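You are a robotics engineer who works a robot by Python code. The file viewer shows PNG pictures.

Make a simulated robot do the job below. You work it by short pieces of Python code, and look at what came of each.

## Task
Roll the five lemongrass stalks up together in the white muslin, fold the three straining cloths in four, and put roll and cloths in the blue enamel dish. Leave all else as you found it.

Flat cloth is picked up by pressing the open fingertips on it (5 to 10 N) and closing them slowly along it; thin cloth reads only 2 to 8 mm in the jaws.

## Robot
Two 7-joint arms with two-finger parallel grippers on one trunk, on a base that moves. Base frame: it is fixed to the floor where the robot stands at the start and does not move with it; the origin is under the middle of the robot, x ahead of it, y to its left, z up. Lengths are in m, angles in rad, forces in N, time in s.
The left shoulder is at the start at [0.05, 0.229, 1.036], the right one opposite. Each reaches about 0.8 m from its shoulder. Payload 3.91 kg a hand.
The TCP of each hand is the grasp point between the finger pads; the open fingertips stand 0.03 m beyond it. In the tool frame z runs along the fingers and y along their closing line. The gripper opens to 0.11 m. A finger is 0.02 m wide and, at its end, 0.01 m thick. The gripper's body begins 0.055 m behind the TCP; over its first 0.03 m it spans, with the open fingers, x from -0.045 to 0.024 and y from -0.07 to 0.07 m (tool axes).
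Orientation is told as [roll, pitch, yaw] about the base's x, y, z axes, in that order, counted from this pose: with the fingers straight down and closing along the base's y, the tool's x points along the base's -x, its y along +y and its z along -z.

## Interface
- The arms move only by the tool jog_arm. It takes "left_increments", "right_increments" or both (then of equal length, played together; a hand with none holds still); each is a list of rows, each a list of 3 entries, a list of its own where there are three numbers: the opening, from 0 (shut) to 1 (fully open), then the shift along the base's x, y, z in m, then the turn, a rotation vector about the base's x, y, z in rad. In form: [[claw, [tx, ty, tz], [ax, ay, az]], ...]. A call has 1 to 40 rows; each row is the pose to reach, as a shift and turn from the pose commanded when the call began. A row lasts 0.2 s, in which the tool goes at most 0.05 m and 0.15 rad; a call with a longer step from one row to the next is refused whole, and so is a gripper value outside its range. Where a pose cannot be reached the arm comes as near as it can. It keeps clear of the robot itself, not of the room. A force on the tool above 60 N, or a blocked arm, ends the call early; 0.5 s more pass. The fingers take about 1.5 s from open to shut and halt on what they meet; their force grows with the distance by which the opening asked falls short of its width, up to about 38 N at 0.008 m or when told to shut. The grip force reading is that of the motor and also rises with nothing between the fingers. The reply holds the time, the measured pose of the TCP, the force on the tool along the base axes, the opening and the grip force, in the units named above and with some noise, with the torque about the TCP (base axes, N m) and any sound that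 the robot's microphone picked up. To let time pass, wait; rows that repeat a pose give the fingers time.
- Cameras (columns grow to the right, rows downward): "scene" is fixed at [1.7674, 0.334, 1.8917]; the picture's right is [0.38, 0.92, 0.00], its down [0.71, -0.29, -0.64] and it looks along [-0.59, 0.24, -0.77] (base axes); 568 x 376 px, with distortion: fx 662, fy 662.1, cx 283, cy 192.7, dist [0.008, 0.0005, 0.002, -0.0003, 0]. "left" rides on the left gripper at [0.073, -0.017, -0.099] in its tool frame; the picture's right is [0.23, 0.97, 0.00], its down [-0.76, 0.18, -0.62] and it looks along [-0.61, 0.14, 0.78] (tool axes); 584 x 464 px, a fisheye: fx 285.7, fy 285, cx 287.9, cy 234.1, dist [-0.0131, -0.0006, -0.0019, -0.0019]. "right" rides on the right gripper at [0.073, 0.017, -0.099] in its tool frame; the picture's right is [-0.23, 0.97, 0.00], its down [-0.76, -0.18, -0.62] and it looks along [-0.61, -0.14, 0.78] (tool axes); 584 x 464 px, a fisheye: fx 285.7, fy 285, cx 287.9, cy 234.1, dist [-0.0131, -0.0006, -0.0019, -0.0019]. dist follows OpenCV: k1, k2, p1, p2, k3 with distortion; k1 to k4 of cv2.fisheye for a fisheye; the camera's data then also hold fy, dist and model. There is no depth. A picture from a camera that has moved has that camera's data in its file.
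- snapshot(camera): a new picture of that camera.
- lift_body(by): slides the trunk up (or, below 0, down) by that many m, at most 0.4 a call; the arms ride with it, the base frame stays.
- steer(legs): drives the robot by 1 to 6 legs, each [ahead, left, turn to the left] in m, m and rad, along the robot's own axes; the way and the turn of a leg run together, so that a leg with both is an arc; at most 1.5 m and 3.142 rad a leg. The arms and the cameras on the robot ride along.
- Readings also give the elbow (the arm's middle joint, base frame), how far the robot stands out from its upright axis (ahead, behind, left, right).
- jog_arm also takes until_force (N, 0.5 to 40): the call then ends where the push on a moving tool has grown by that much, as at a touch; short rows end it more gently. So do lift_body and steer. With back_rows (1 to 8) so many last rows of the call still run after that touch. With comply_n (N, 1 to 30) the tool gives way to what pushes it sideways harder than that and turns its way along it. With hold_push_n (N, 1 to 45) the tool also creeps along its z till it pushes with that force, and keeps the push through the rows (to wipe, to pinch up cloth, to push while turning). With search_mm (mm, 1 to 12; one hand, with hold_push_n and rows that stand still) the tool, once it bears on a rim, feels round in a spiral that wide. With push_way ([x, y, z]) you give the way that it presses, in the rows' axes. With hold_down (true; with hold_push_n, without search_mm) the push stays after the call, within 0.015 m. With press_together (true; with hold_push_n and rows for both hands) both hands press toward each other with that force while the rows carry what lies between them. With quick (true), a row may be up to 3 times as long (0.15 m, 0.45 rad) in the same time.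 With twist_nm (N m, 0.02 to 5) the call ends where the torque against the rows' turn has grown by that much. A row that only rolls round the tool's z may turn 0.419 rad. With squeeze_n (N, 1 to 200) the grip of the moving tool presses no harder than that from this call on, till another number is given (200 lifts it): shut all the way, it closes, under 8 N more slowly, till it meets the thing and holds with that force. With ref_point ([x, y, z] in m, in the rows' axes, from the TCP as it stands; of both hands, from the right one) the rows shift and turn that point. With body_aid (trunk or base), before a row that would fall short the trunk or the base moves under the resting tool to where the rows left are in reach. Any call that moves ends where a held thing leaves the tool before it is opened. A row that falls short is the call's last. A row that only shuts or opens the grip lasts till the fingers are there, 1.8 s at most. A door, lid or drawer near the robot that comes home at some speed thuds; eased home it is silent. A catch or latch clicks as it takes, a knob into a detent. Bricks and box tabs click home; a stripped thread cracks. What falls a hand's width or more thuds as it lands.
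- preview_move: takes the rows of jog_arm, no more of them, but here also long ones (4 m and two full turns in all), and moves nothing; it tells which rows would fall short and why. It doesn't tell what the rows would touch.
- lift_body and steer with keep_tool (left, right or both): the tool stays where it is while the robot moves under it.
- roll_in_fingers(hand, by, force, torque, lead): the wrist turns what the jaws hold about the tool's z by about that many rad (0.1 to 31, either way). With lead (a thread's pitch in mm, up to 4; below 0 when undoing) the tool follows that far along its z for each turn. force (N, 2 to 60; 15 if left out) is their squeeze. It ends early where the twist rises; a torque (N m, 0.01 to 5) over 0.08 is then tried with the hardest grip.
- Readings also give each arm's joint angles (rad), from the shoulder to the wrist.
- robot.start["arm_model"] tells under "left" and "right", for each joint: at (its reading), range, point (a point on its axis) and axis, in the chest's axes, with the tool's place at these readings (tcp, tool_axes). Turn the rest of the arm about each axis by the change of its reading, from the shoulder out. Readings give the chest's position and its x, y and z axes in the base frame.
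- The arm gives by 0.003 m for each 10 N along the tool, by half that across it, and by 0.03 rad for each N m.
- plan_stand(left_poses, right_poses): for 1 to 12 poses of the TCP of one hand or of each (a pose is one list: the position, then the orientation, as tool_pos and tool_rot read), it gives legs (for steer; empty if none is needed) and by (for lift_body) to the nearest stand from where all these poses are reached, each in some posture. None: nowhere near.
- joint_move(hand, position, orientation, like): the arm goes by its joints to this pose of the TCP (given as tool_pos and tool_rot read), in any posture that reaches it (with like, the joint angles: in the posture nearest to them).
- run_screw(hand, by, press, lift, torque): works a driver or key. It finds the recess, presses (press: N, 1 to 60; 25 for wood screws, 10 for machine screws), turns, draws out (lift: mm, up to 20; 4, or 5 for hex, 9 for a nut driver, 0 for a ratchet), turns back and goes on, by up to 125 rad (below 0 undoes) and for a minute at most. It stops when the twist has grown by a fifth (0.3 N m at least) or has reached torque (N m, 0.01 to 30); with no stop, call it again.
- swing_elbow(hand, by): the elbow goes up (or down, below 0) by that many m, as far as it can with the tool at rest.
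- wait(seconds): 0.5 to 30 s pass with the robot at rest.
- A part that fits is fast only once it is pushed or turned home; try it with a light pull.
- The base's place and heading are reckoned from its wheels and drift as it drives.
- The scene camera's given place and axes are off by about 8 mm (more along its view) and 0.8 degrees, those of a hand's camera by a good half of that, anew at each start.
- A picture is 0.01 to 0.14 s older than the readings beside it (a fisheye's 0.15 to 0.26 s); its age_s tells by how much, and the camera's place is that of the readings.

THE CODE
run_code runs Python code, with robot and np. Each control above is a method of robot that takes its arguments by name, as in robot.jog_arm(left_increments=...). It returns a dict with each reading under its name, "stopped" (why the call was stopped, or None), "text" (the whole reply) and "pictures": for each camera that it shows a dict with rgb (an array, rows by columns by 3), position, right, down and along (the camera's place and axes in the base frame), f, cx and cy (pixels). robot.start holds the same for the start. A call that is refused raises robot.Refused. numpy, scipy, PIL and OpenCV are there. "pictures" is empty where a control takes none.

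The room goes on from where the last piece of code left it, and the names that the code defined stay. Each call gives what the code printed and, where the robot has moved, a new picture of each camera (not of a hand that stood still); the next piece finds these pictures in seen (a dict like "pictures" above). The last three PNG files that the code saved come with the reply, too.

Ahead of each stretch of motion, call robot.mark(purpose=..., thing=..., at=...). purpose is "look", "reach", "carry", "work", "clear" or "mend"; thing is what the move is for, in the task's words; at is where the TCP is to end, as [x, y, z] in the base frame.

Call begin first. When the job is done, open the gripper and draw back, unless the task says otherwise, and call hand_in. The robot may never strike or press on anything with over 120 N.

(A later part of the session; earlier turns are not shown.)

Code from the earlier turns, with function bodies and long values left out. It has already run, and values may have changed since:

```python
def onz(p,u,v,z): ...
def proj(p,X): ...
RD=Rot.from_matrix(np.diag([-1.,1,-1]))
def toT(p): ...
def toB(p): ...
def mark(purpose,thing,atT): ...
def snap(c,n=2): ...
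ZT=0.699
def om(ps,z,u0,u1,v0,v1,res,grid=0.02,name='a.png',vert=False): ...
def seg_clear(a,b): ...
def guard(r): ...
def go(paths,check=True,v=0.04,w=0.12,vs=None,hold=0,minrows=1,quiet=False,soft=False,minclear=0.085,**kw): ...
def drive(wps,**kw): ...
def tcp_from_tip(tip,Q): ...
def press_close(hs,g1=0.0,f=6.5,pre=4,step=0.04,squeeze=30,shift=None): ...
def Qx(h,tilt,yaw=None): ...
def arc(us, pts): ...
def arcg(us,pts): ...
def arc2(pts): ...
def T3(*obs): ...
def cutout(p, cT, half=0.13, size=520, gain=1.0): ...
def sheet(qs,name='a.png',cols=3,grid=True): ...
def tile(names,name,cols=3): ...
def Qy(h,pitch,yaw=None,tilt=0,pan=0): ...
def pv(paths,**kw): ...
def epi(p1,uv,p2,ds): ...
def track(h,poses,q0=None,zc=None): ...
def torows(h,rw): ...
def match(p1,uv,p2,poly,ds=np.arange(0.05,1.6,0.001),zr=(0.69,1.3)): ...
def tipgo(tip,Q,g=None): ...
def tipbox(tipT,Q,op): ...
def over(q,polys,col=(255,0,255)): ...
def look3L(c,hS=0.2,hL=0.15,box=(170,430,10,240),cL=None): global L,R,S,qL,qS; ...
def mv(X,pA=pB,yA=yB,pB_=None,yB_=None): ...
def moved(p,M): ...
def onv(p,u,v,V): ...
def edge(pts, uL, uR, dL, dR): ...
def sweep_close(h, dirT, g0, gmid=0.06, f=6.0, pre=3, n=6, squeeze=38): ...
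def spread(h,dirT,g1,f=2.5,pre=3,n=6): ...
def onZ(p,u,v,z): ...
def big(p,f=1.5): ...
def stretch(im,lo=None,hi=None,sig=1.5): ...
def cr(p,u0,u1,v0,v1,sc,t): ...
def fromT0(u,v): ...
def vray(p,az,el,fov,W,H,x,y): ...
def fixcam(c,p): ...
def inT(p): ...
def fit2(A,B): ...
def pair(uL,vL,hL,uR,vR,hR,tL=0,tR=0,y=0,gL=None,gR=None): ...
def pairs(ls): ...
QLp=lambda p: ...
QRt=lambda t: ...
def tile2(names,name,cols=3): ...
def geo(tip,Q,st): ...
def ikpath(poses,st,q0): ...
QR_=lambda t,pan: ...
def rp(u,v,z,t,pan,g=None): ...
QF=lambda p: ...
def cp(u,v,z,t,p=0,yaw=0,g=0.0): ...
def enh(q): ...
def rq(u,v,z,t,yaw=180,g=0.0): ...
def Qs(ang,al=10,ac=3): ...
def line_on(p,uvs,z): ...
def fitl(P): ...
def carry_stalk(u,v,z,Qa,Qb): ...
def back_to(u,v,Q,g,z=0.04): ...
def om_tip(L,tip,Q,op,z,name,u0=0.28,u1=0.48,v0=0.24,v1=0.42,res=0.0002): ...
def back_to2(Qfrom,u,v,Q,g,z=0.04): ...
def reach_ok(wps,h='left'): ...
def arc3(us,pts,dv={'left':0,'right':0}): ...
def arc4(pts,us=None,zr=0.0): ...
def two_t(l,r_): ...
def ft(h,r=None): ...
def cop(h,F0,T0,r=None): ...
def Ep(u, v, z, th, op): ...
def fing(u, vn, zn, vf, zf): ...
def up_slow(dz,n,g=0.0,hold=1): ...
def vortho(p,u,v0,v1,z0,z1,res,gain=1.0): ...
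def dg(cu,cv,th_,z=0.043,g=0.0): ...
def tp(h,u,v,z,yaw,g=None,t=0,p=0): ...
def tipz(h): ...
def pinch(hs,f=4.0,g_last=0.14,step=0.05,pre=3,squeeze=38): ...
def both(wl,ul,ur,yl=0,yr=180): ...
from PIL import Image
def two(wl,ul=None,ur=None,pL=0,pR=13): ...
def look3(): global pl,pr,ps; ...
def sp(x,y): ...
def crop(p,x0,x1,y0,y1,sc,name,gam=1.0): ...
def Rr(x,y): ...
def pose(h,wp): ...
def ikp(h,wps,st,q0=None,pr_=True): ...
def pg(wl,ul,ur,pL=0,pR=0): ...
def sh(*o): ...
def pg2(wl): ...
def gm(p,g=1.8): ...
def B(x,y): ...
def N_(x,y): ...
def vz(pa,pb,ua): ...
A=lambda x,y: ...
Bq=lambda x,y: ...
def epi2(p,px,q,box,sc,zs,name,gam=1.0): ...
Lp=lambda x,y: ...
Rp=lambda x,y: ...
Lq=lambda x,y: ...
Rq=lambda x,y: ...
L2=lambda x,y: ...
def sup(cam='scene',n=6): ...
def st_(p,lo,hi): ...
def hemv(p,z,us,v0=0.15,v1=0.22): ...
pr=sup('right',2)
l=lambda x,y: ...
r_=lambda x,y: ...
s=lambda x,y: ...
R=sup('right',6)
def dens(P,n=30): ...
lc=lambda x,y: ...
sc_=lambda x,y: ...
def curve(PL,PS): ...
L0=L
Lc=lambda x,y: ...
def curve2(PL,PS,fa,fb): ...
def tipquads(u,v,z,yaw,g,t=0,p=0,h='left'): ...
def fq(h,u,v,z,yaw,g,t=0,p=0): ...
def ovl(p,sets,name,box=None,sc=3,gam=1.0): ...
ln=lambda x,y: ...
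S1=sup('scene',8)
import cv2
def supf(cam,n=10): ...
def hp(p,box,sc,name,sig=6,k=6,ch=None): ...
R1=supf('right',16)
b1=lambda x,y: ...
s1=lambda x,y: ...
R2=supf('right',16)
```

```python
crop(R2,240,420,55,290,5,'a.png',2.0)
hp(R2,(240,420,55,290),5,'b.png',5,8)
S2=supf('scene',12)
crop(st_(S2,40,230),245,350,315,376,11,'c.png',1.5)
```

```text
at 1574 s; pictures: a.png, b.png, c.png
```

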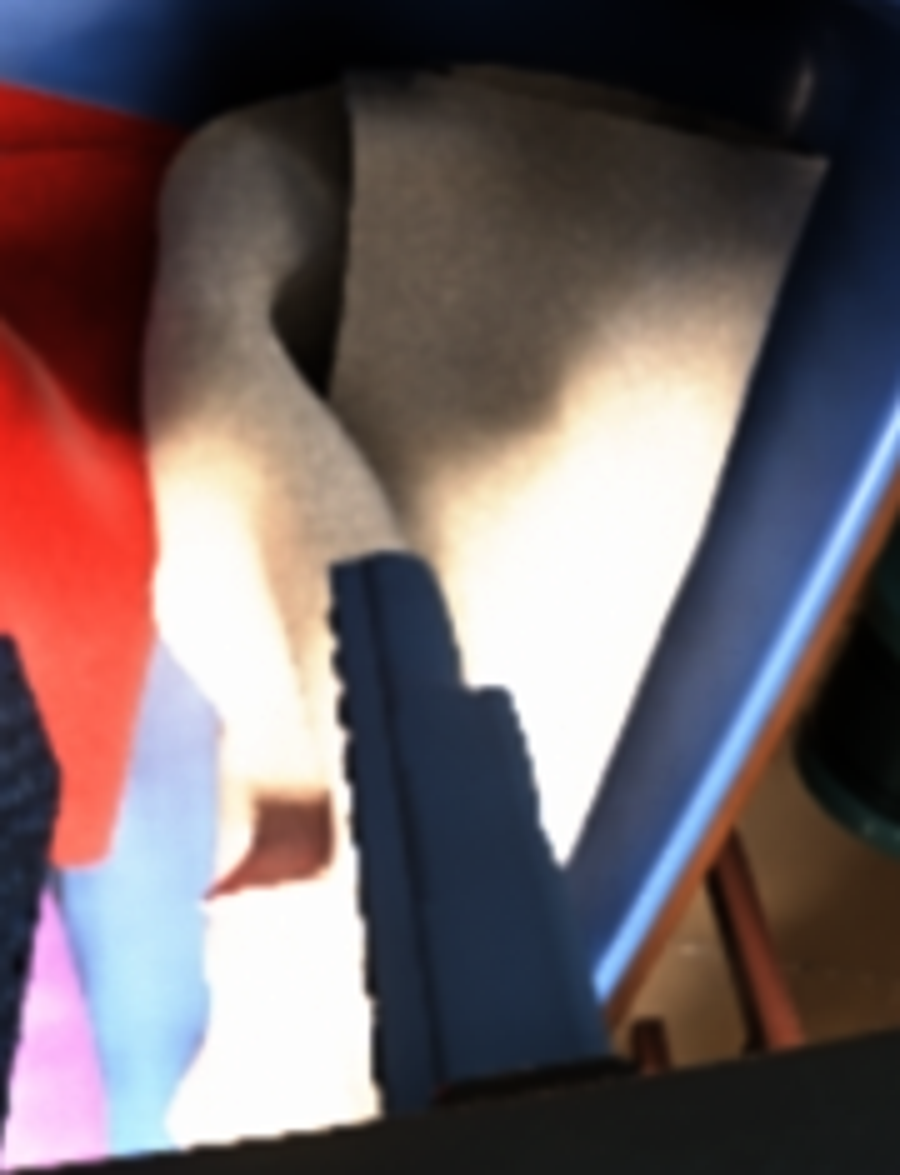

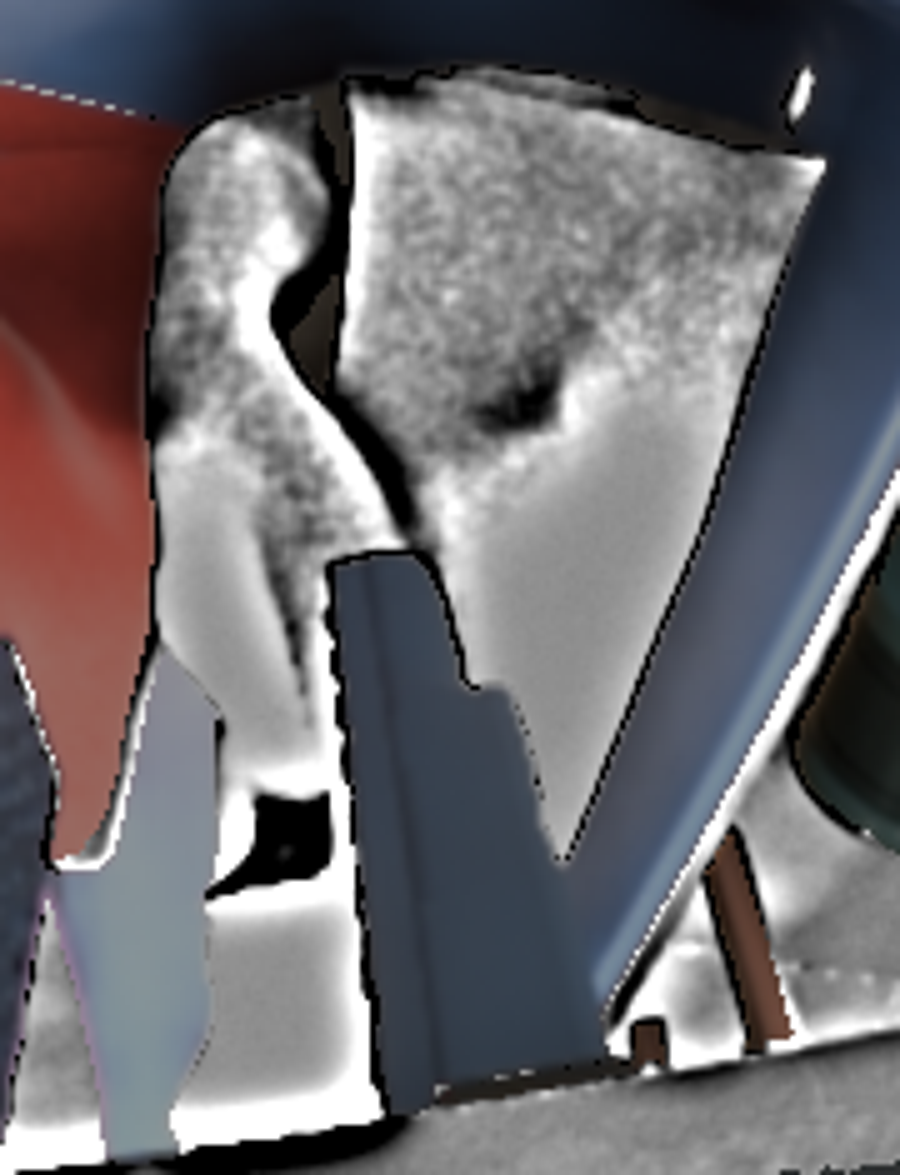

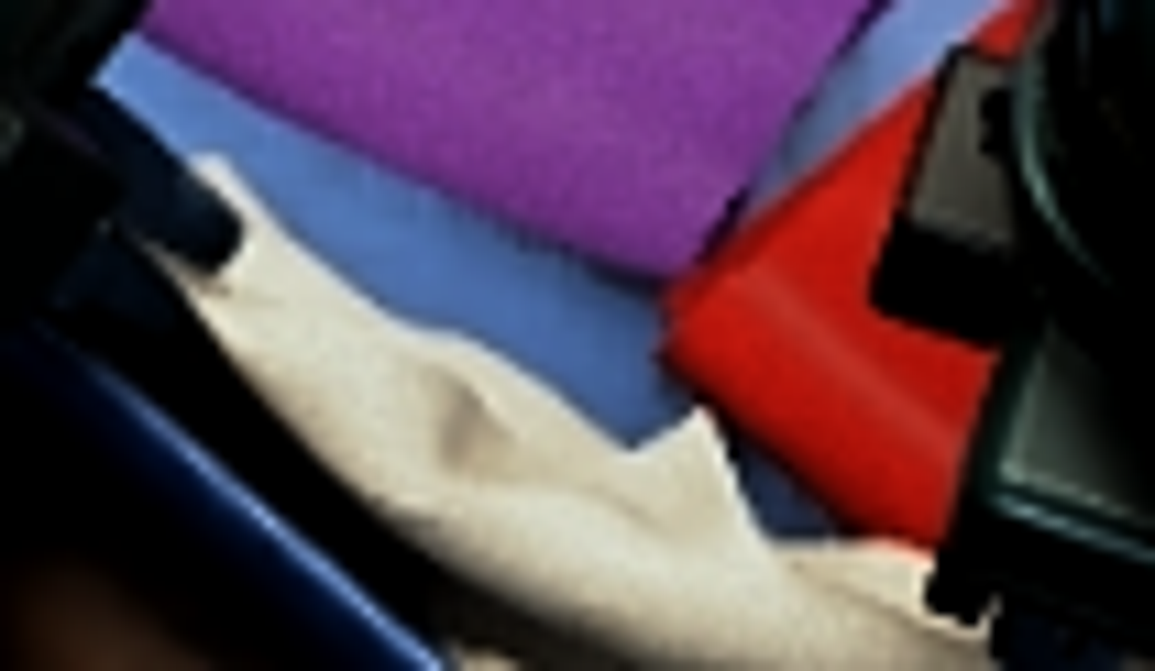

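```python
a2=lambda x,y:(R2,240+x/5-0.4,55+y/5-0.4); a1=lambda x,y:(R1,110+x/4-0.375,85+y/4-0.375); s2=lambda x,y:(S2,245+x/11-0.45,315+y/11-0.45)
print('apex',sh(a2(205,897),a1(300,349)))
print('valley',sh(a2(330,860),a1(405,417)))
print('inner corner right',sh(a2(345,72),a1(940,140)), 'near right',sh(a2(828,157),a1(1020,447)))
print('far silhouette');curve2([(200,128),(165,180),(152,300),(145,400),(152,500),(155,600),(165,640),(190,680),(220,720)],[(935,140),(880,75),(840,57),(800,62),(700,97),(620,130),(540,172),(490,187),(460,200),(440,235),(420,275)],a2,a1)
print('diag fold');curve2([(273,310),(300,365),(340,420),(380,490),(405,545)],[(800,172),(770,175),(745,205),(720,260),(660,335),(600,395),(555,440)],a2,a1)
print('wrinkle');curve2([(255,500),(275,600),(300,680)],[(600,245),(550,290),(500,335),(450,385)],a2,a1)
print('scene');curve2([(780,543),(830,543),(890,541),(930,555)],[(145,400),(152,500),(155,600),(165,640),(190,680),(220,720),(218,800)],s2,a2)
crop(st_(R1,200,255),200,260,115,175,14,'a.png',1.5)
crop(st_(R2,200,255),255,315,150,240,12,'b.png',1.5)
```

```text
apex (array([0.7165, 0.1   ]), 0.0454, array([0.0002, 0.0002]))
valley (array([0.7381, 0.0859]), 0.0554, array([0.0005, 0.0005]))
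inner corner right (array([0.8365, 0.1075]), 0.0135, array([0.0005, 0.0005])) near right (array([0.8447, 0.0402]), 0.0117, array([0.0004, 0.0004]))
far silhouette
(200, 128) [833.  58.] [0.8193 0.1236] -0.0063 0.0
(165, 180) [811.  61.] [0.8162 0.1267] 0.0145 0.0
(152, 300) [723.  89.] [0.8004 0.125 ] 0.0197 0.0
(145, 400) [649. 118.] [0.787  0.1232] 0.0239 0.0001
(152, 500) [572. 155.] [0.7715 0.1193] 0.0238 0.0001
(155, 600) [486. 189.] [0.7519 0.1158] 0.0195 0.0
(165, 640) [455. 209.] [0.7437 0.1129] 0.0178 0.0
(190, 680) [436. 243.] [0.7391 0.1078] 0.021 0.0
(220, 720) [420. 275.] [0.7345 0.1023] 0.0233 0.0005
diag fold
(273, 310) [768. 177.] [0.8062 0.1097] 0.0299 0.0001
(300, 365) [742. 212.] [0.8008 0.1049] 0.0333 0.0
(340, 420) [721. 258.] [0.7963 0.0987] 0.0378 0.0001
(380, 490) [682. 308.] [0.7877 0.0911] 0.0382 0.0001
(405, 545) [652. 343.] [0.7813 0.086 ] 0.0398 0.0001
wrinkle
(255, 500) [600. 245.] [0.7739 0.1035] 0.0253 0.0023
(275, 600) [563. 278.] [0.7687 0.1008] 0.0396 0.0
(300, 680) [512. 324.] [0.7574 0.0946] 0.0412 0.0
scene
(780, 543) [220. 728.] [0.7379 0.1024] 0.0301 0.0001
(830, 543) [220. 723.] [0.7473 0.104 ] 0.0411 0.0
(890, 541) [220. 723.] [0.7584 0.1057] 0.0554 0.0
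(930, 555) [162. 627.] [0.7602 0.115 ] 0.0386 0.0
at 1574 s; pictures: a.png, b.png
```

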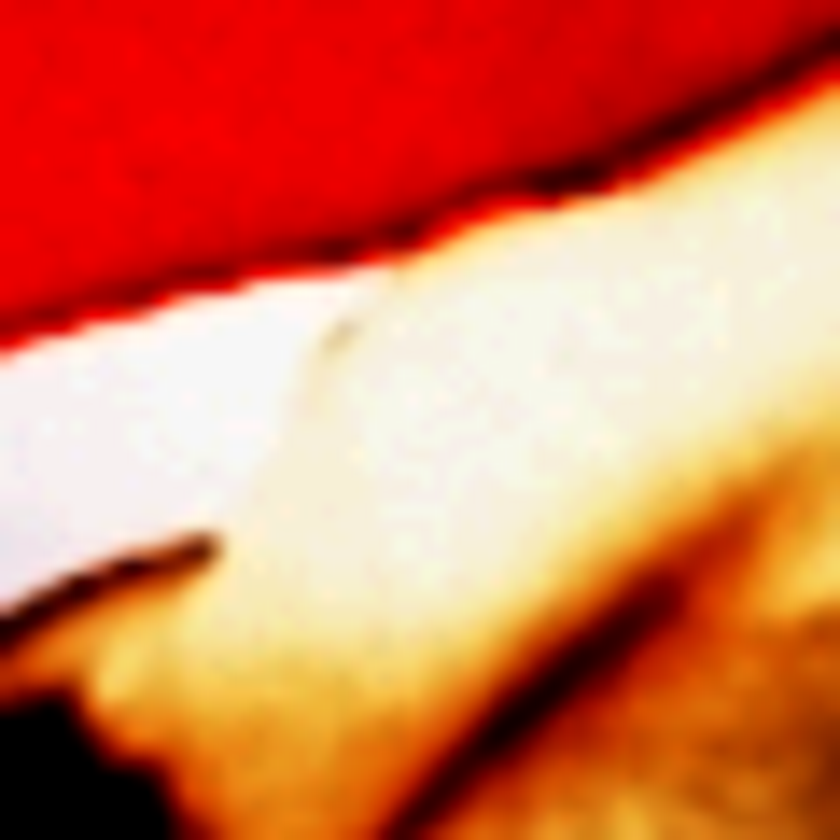

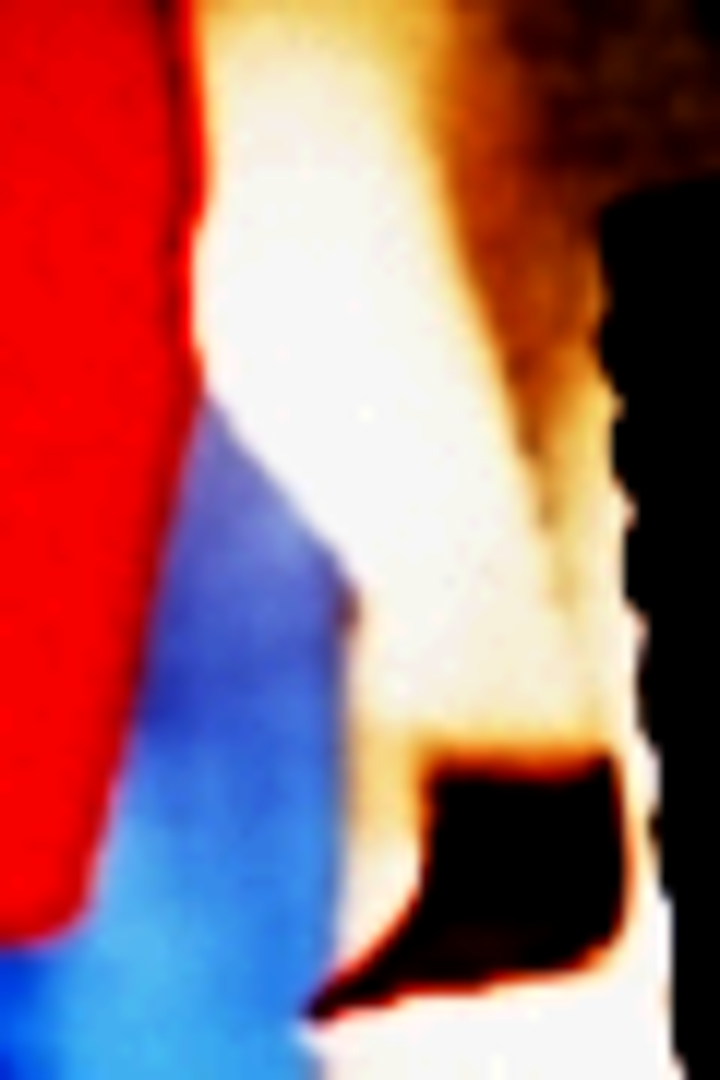

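```python
print('red near edge');curve2([(100,865),(125,780),(145,690)],[(245,252),(330,225),(400,207),(460,198),(500,190)],a2,a1)
for q in [(100,412),(200,372),(300,335),(360,300),(415,277)]: print('root',onz(*a1(*q),ZT+0.003) if True else 0)
```

```text
red near edge
(100, 865) [245. 252.] [0.6966 0.1163] 0.0215 0.0005
(125, 780) [304. 233.] [0.7022 0.1137] 0.0045 0.0
(145, 690) [388. 210.] [0.7236 0.1137] 0.0049 0.0
root [0.8221 0.4411 0.702 ]
root [0.8499 0.4652 0.702 ]
root [0.8737 0.4857 0.702 ]
root [0.8857 0.5002 0.702 ]
root [0.8964 0.5106 0.702 ]
at 1574 s; pictures: none, as the robot has not moved
```

```python
oz=lambda o,z: toT(onz(*o,ZT+z))[:2]
print('root',[oz(a1(*q),0.003) for q in [(100,412),(200,372),(300,335),(360,300),(415,277)]])
print('red edge z.008',[oz(a1(*q),0.008) for q in [(245,252),(330,225),(400,207),(450,198)]],[oz(a2(*q),0.008) for q in [(100,865),(125,780),(145,690),(158,640)]])
om([gm(R1,3),gm(R2,3)],ZT+0.02,0.68,0.86,0.03,0.16,0.0002,0.01,'a.png',vert=True)
```

```text
root [array([0.6228, 0.0843]), array([0.6595, 0.0876]), array([0.6908, 0.0903]), array([0.7089, 0.095 ]), array([0.7237, 0.0972])]
red edge z.008 [array([0.688 , 0.1141]), array([0.7109, 0.1145]), array([0.7279, 0.1143]), array([0.7393, 0.1135])] [array([0.6832, 0.1153]), array([0.7052, 0.1139]), array([0.7259, 0.1138]), array([0.7366, 0.1134])]
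at 1574 s; pictures: a.png
```

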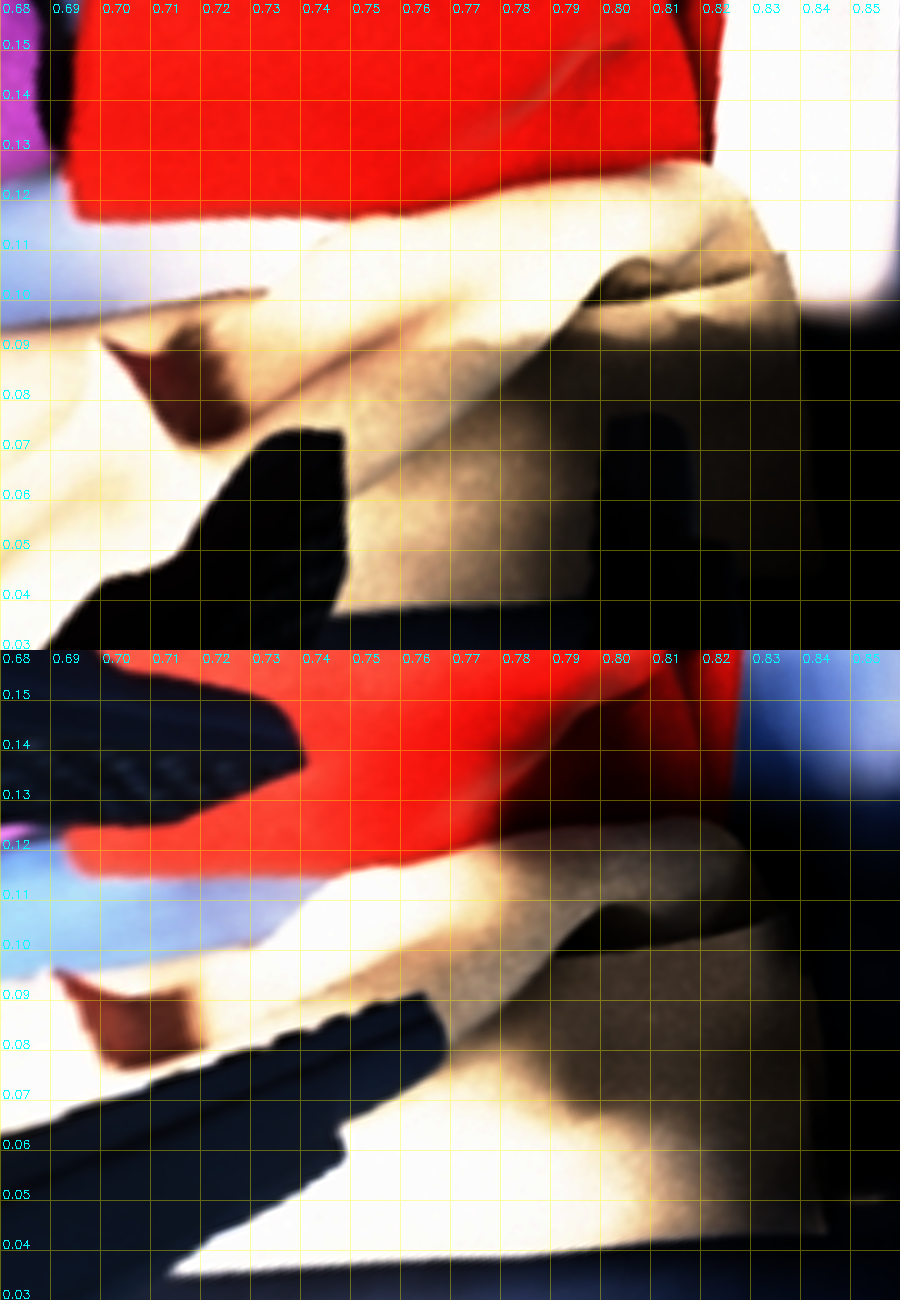

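```python
mark('reach','white muslin, right corner of the outer flap',[0.748,0.115,ZT+0.05])
go({'right':[tp('right',0.765,0.120,0.078,245,0.33,t=-4,p=5),tp('right',0.749,0.119,0.055,268,0.34,t=-8,p=3)]},v=0.025,w=0.13)
look3()
R3=supf('right',12)
crop(R3,150,400,90,290,5,'a.png',2.0)
```

```text
t=1576.8 stopped=None
  right [0.7506 0.1243 0.784 ] [ -2.8  -7.9 -91.9] F [0.7, 0.2, 0.4] open 0.0378 gf 0.0
  # stops so far: 2
  elbows [ 0.3592 -0.2309  0.927 ] [ 0.9788 -0.063   0.9949]
at 1577 s; pictures: scene, right, m2.png, m3.png, a.png
```

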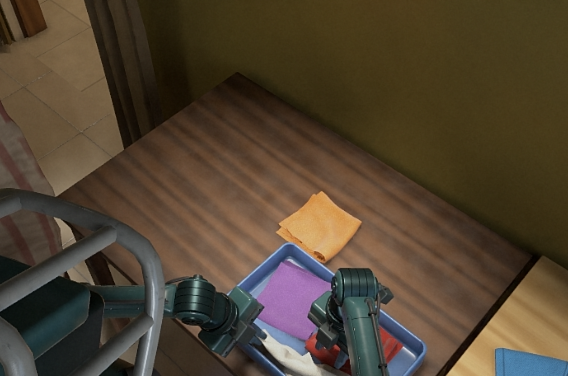

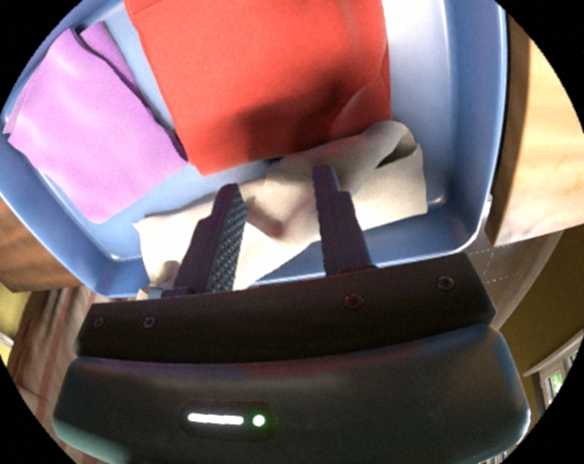

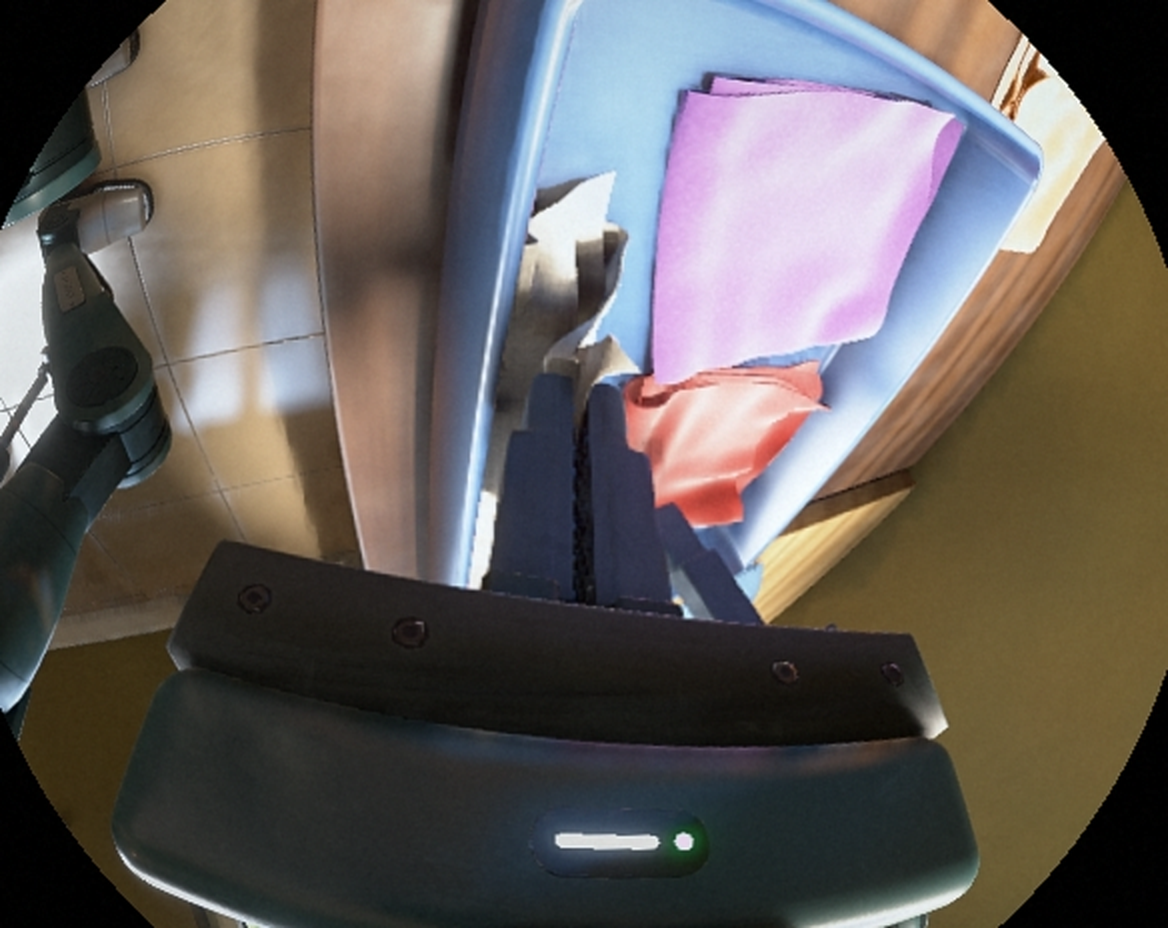

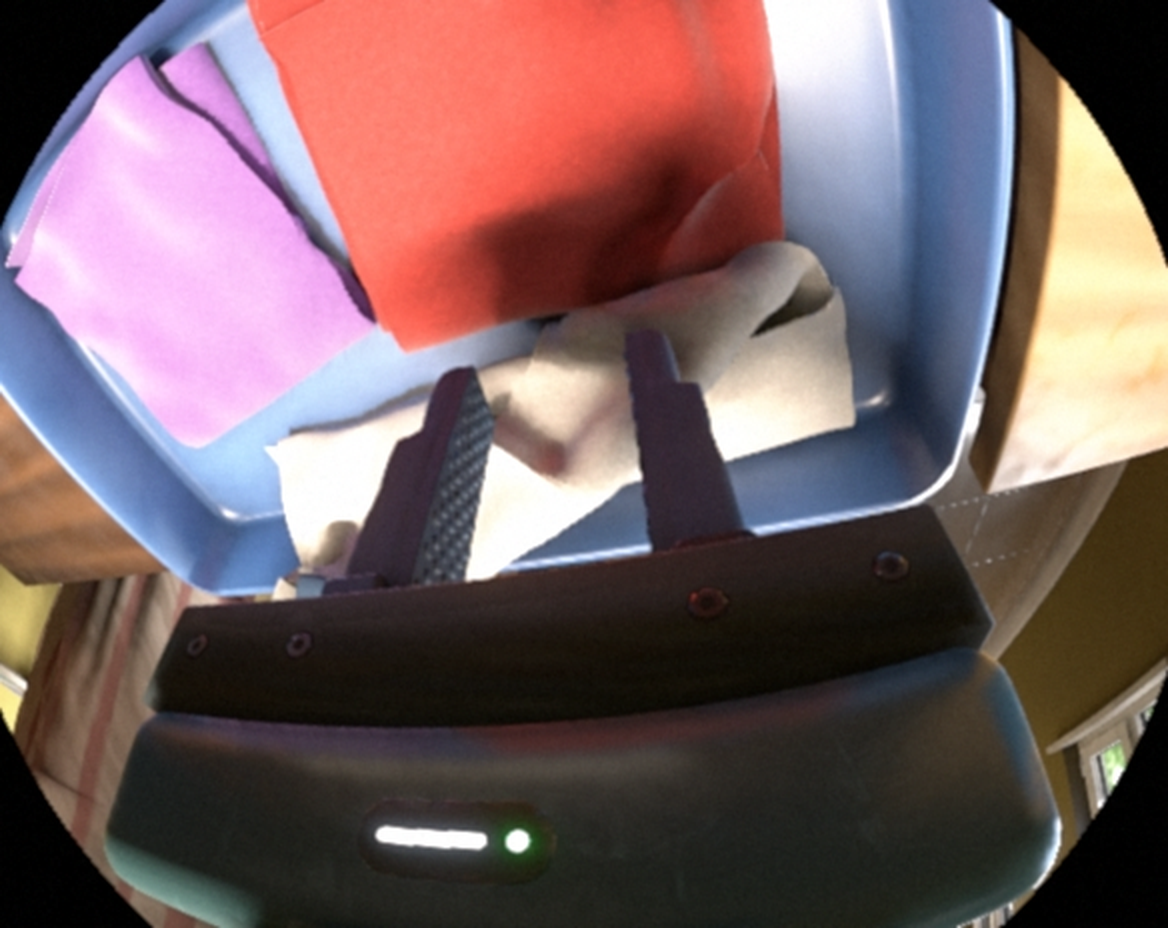

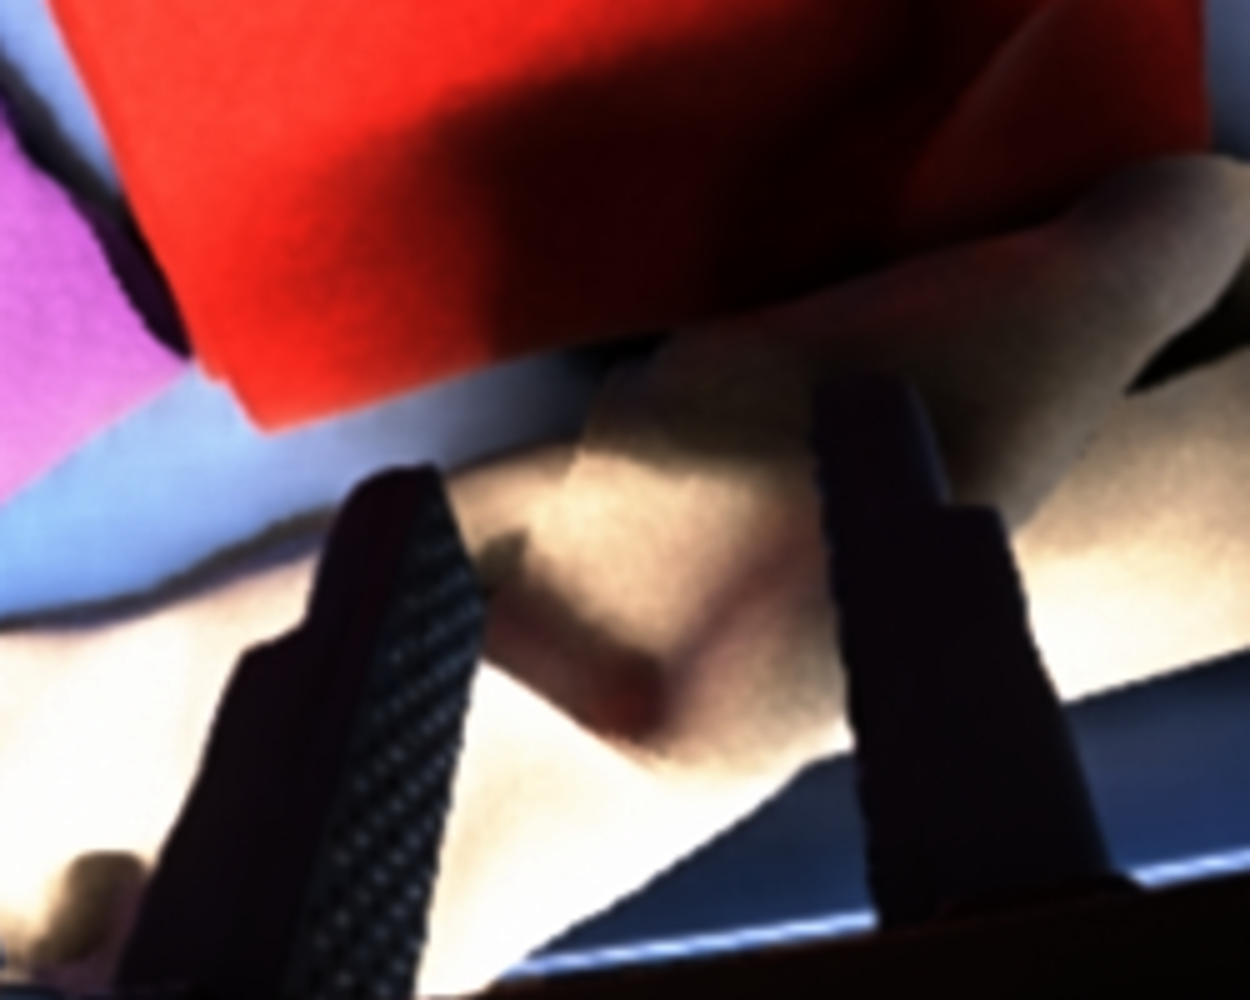

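```python
R3=supf('right',20)
hp(R3,(230,400,110,260),7,'a.png',4,10)
ovl(R3,[(fq('right',0.749,0.119,0.055,268,0.34,-8,3),'lime'),(fq('right',0.748,0.114,0.017,268,0.34,-8,3),'yellow')],'b.png',(200,400,110,260),6,1.0)
a3=lambda x,y:(R3,150+x/5-0.4,90+y/5-0.4)
print('edge');curve2([(1050,225),(900,262),(760,305),(680,335),(610,372),(590,420),(575,470)],[(165,180),(152,300),(145,400),(152,500),(155,600),(165,640),(190,680),(220,720),(240,760)],a3,a2)
```

```text
edge
(1050, 225) [151. 317.] [0.7984 0.1248] 0.0207 0.0001
(900, 262) [147. 427.] [0.7803 0.1222] 0.0184 0.0001
(760, 305) [153. 527.] [0.7622 0.1183] 0.0155 0.0001
(680, 335) [155. 587.] [0.7514 0.1161] 0.0151 0.0001
(610, 372) [166. 641.] [0.741  0.1125] 0.0144 0.0001
(590, 420) [188. 677.] [0.7371 0.1079] 0.0177 0.0
(575, 470) [214. 712.] [0.7338 0.1029] 0.021 0.0
at 1577 s; pictures: a.png, b.png
```

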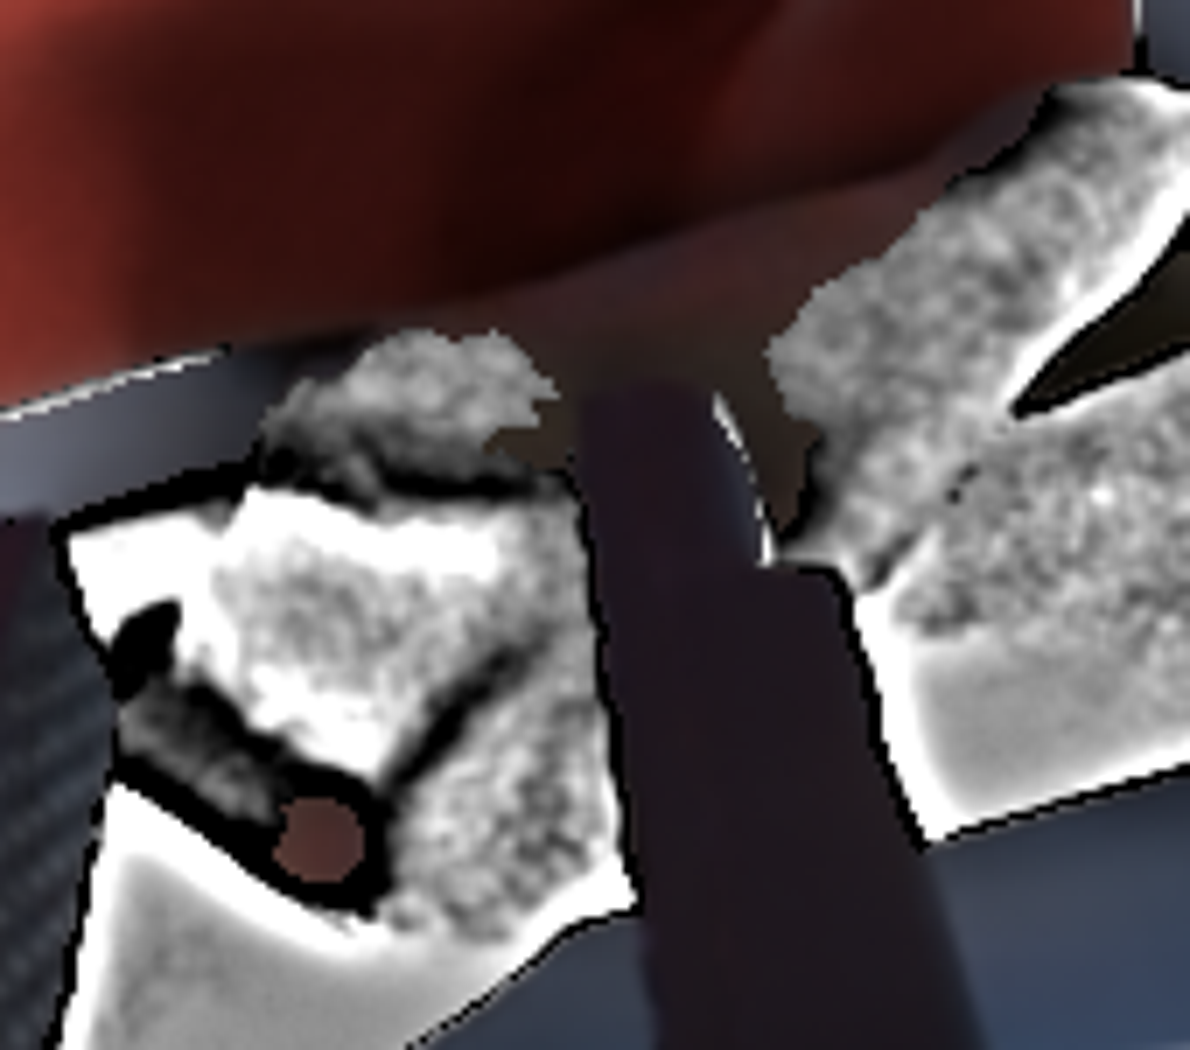

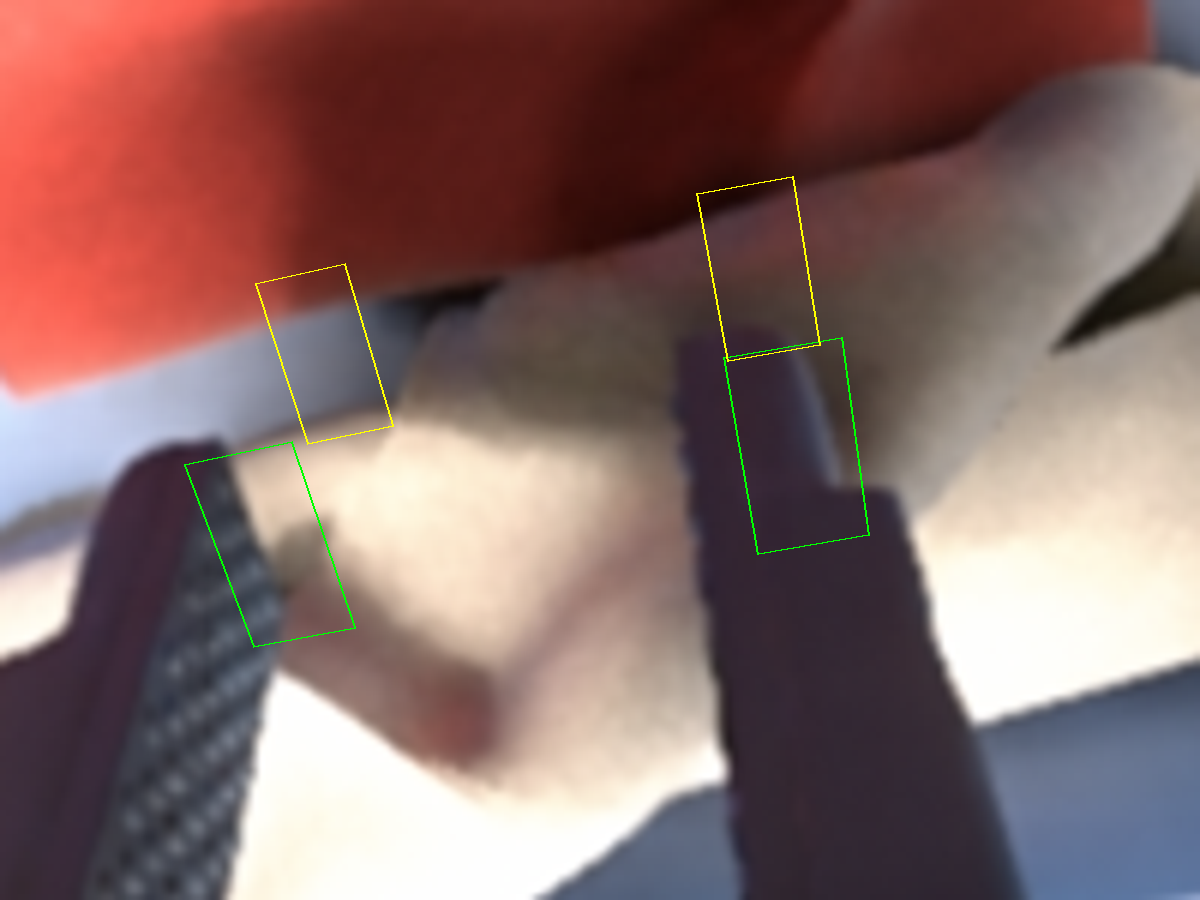

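```python
def fq(h,u,v,z,yaw,g,t=0,p=0):
    M=(Qy(h,p,yaw,tilt=t)*RD).as_matrix(); tip=np.array(toB(np.array([u,v,ZT+z])))
    o=g*0.11/2; out=[]
    for sg in (-1,1):
        out.append(np.array([tip+M[:,0]*a+M[:,1]*sg*(o+b) for a,b in [(-.01,0),(.01,0),(.01,.01),(-.01,.01)]]))
    return out
crop(L0,165,235,215,285,14,'a.png',1.5)
crop(st_(R,150,255),255,425,125,235,7,'b.png',2.0)
crop(R3,240,430,110,260,6,'c.png',0.9)
for nm,X in [('dome left',(0.741,0.1125,0.0144)),('far',(0.78,0.122,0.018)),('far2',(0.816,0.127,0.0145)),('Rr',(0.8365,0.1075,0.0135))]:
    print(nm,(proj(L0,toB(np.array([X[0],X[1],ZT+X[2]])))-[165,215]+.5)*14)
```

```text
dome left [706.2157  32.9323]
far [808.3688 392.4976]
far2 [861.7507 596.0266]
Rr [651.0066 663.8563]
at 1577 s; pictures: a.png, b.png, c.png
```

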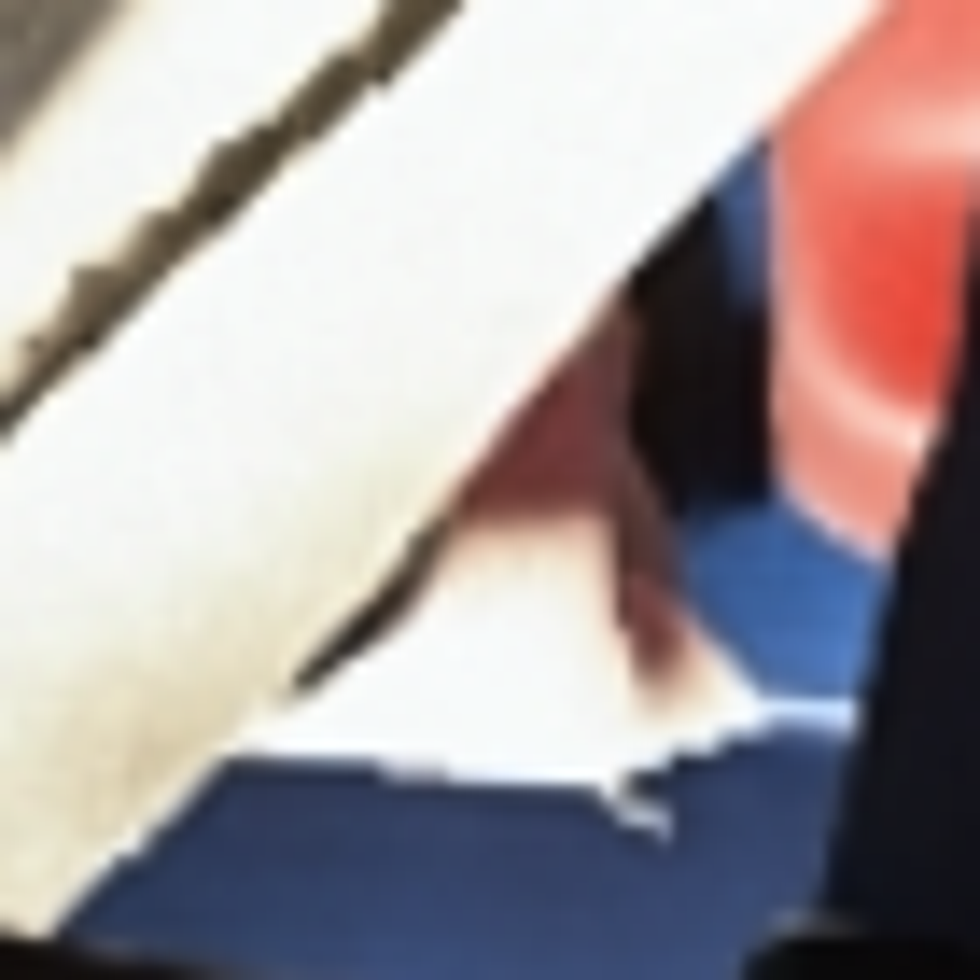

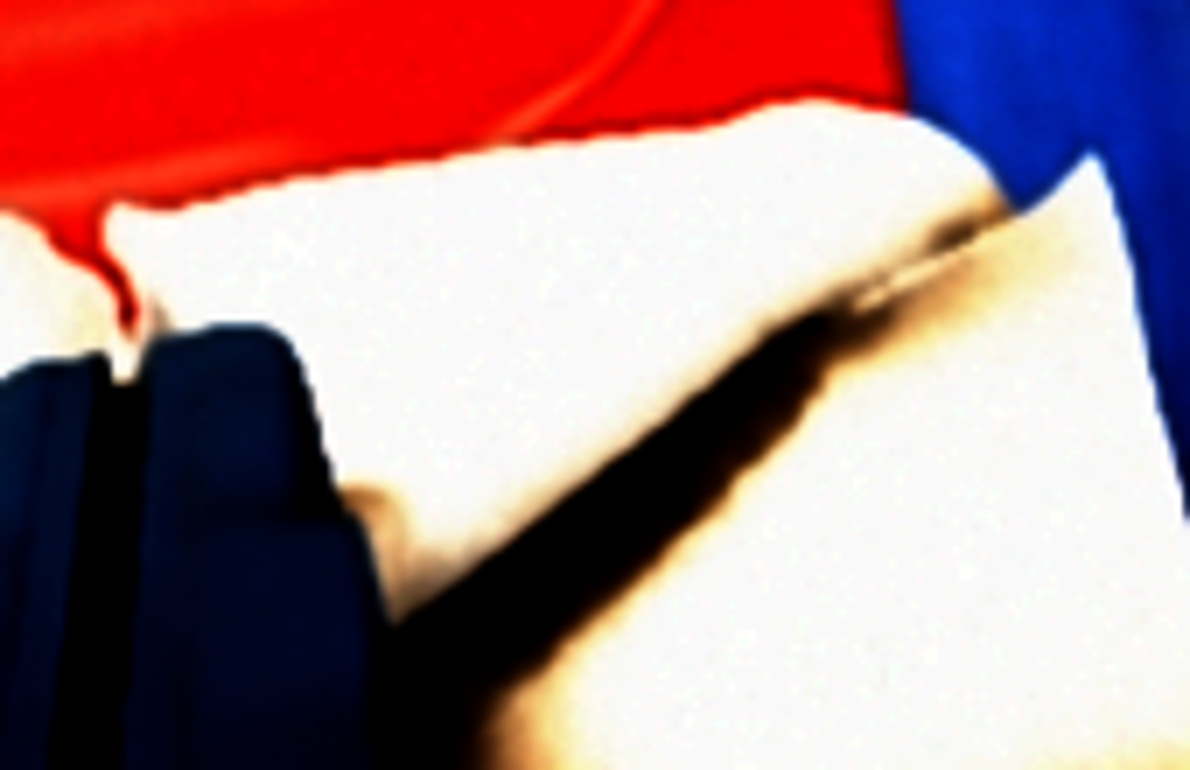

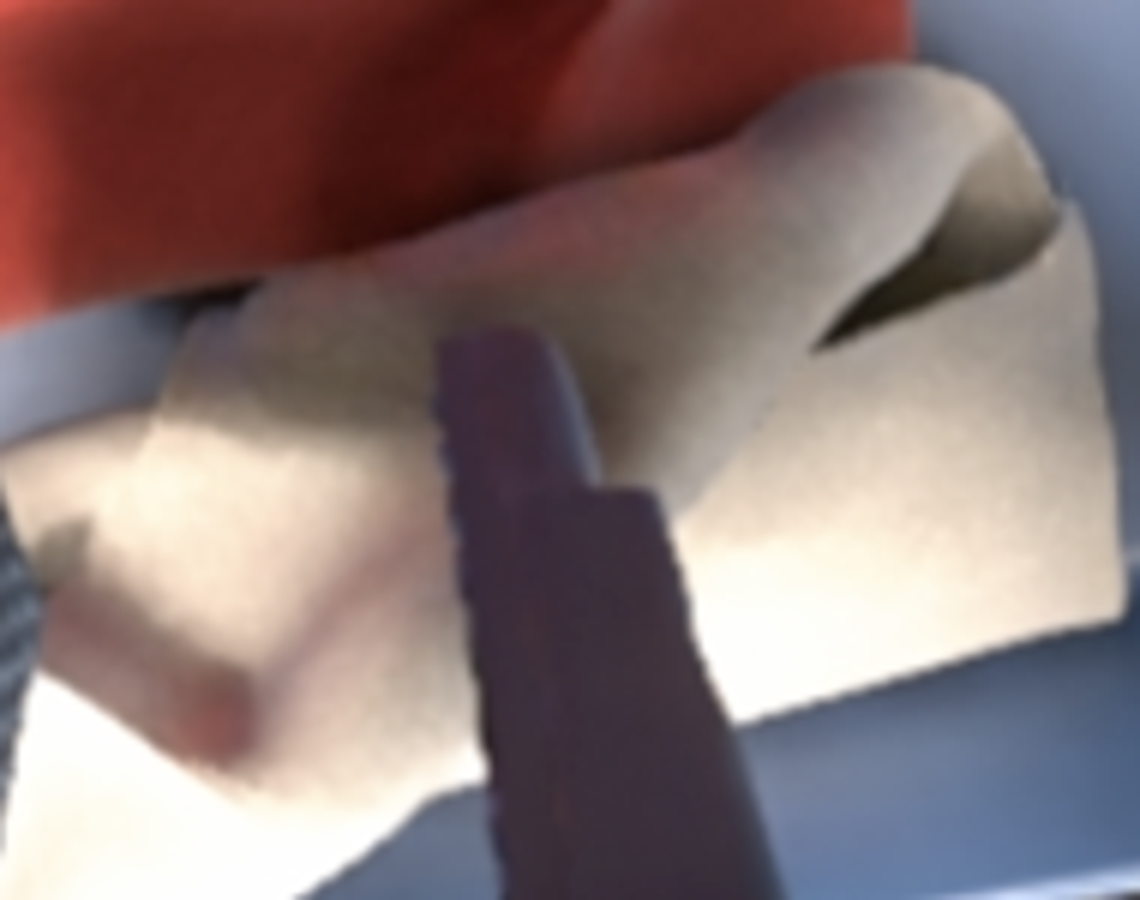

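```python
mark('reach','white muslin, right corner of the outer flap',[0.748,0.114,ZT+0.016])
go({'right':[tp('right',0.7475,0.1155,0.034,268,0.34,t=-6,p=3),tp('right',0.747,0.1135,0.0160,268,0.34,t=-5,p=3)]},v=0.008,w=0.1,until_force=2.5,soft=True)
look3()
crop(pr,170,420,90,290,5,'a.png',1.0)
```

```text
t=1578.9 stopped=None
  right [0.7489 0.1153 0.7449] [ -2.7  -5.3 -91.8] F [0.6, 0.3, 1.0] open 0.0378 gf 0.1
  # stops so far: 2
  elbows [ 0.3592 -0.2309  0.927 ] [ 0.9778 -0.0746  0.9791]
at 1579 s; pictures: scene, right, m2.png, m3.png, a.png
```

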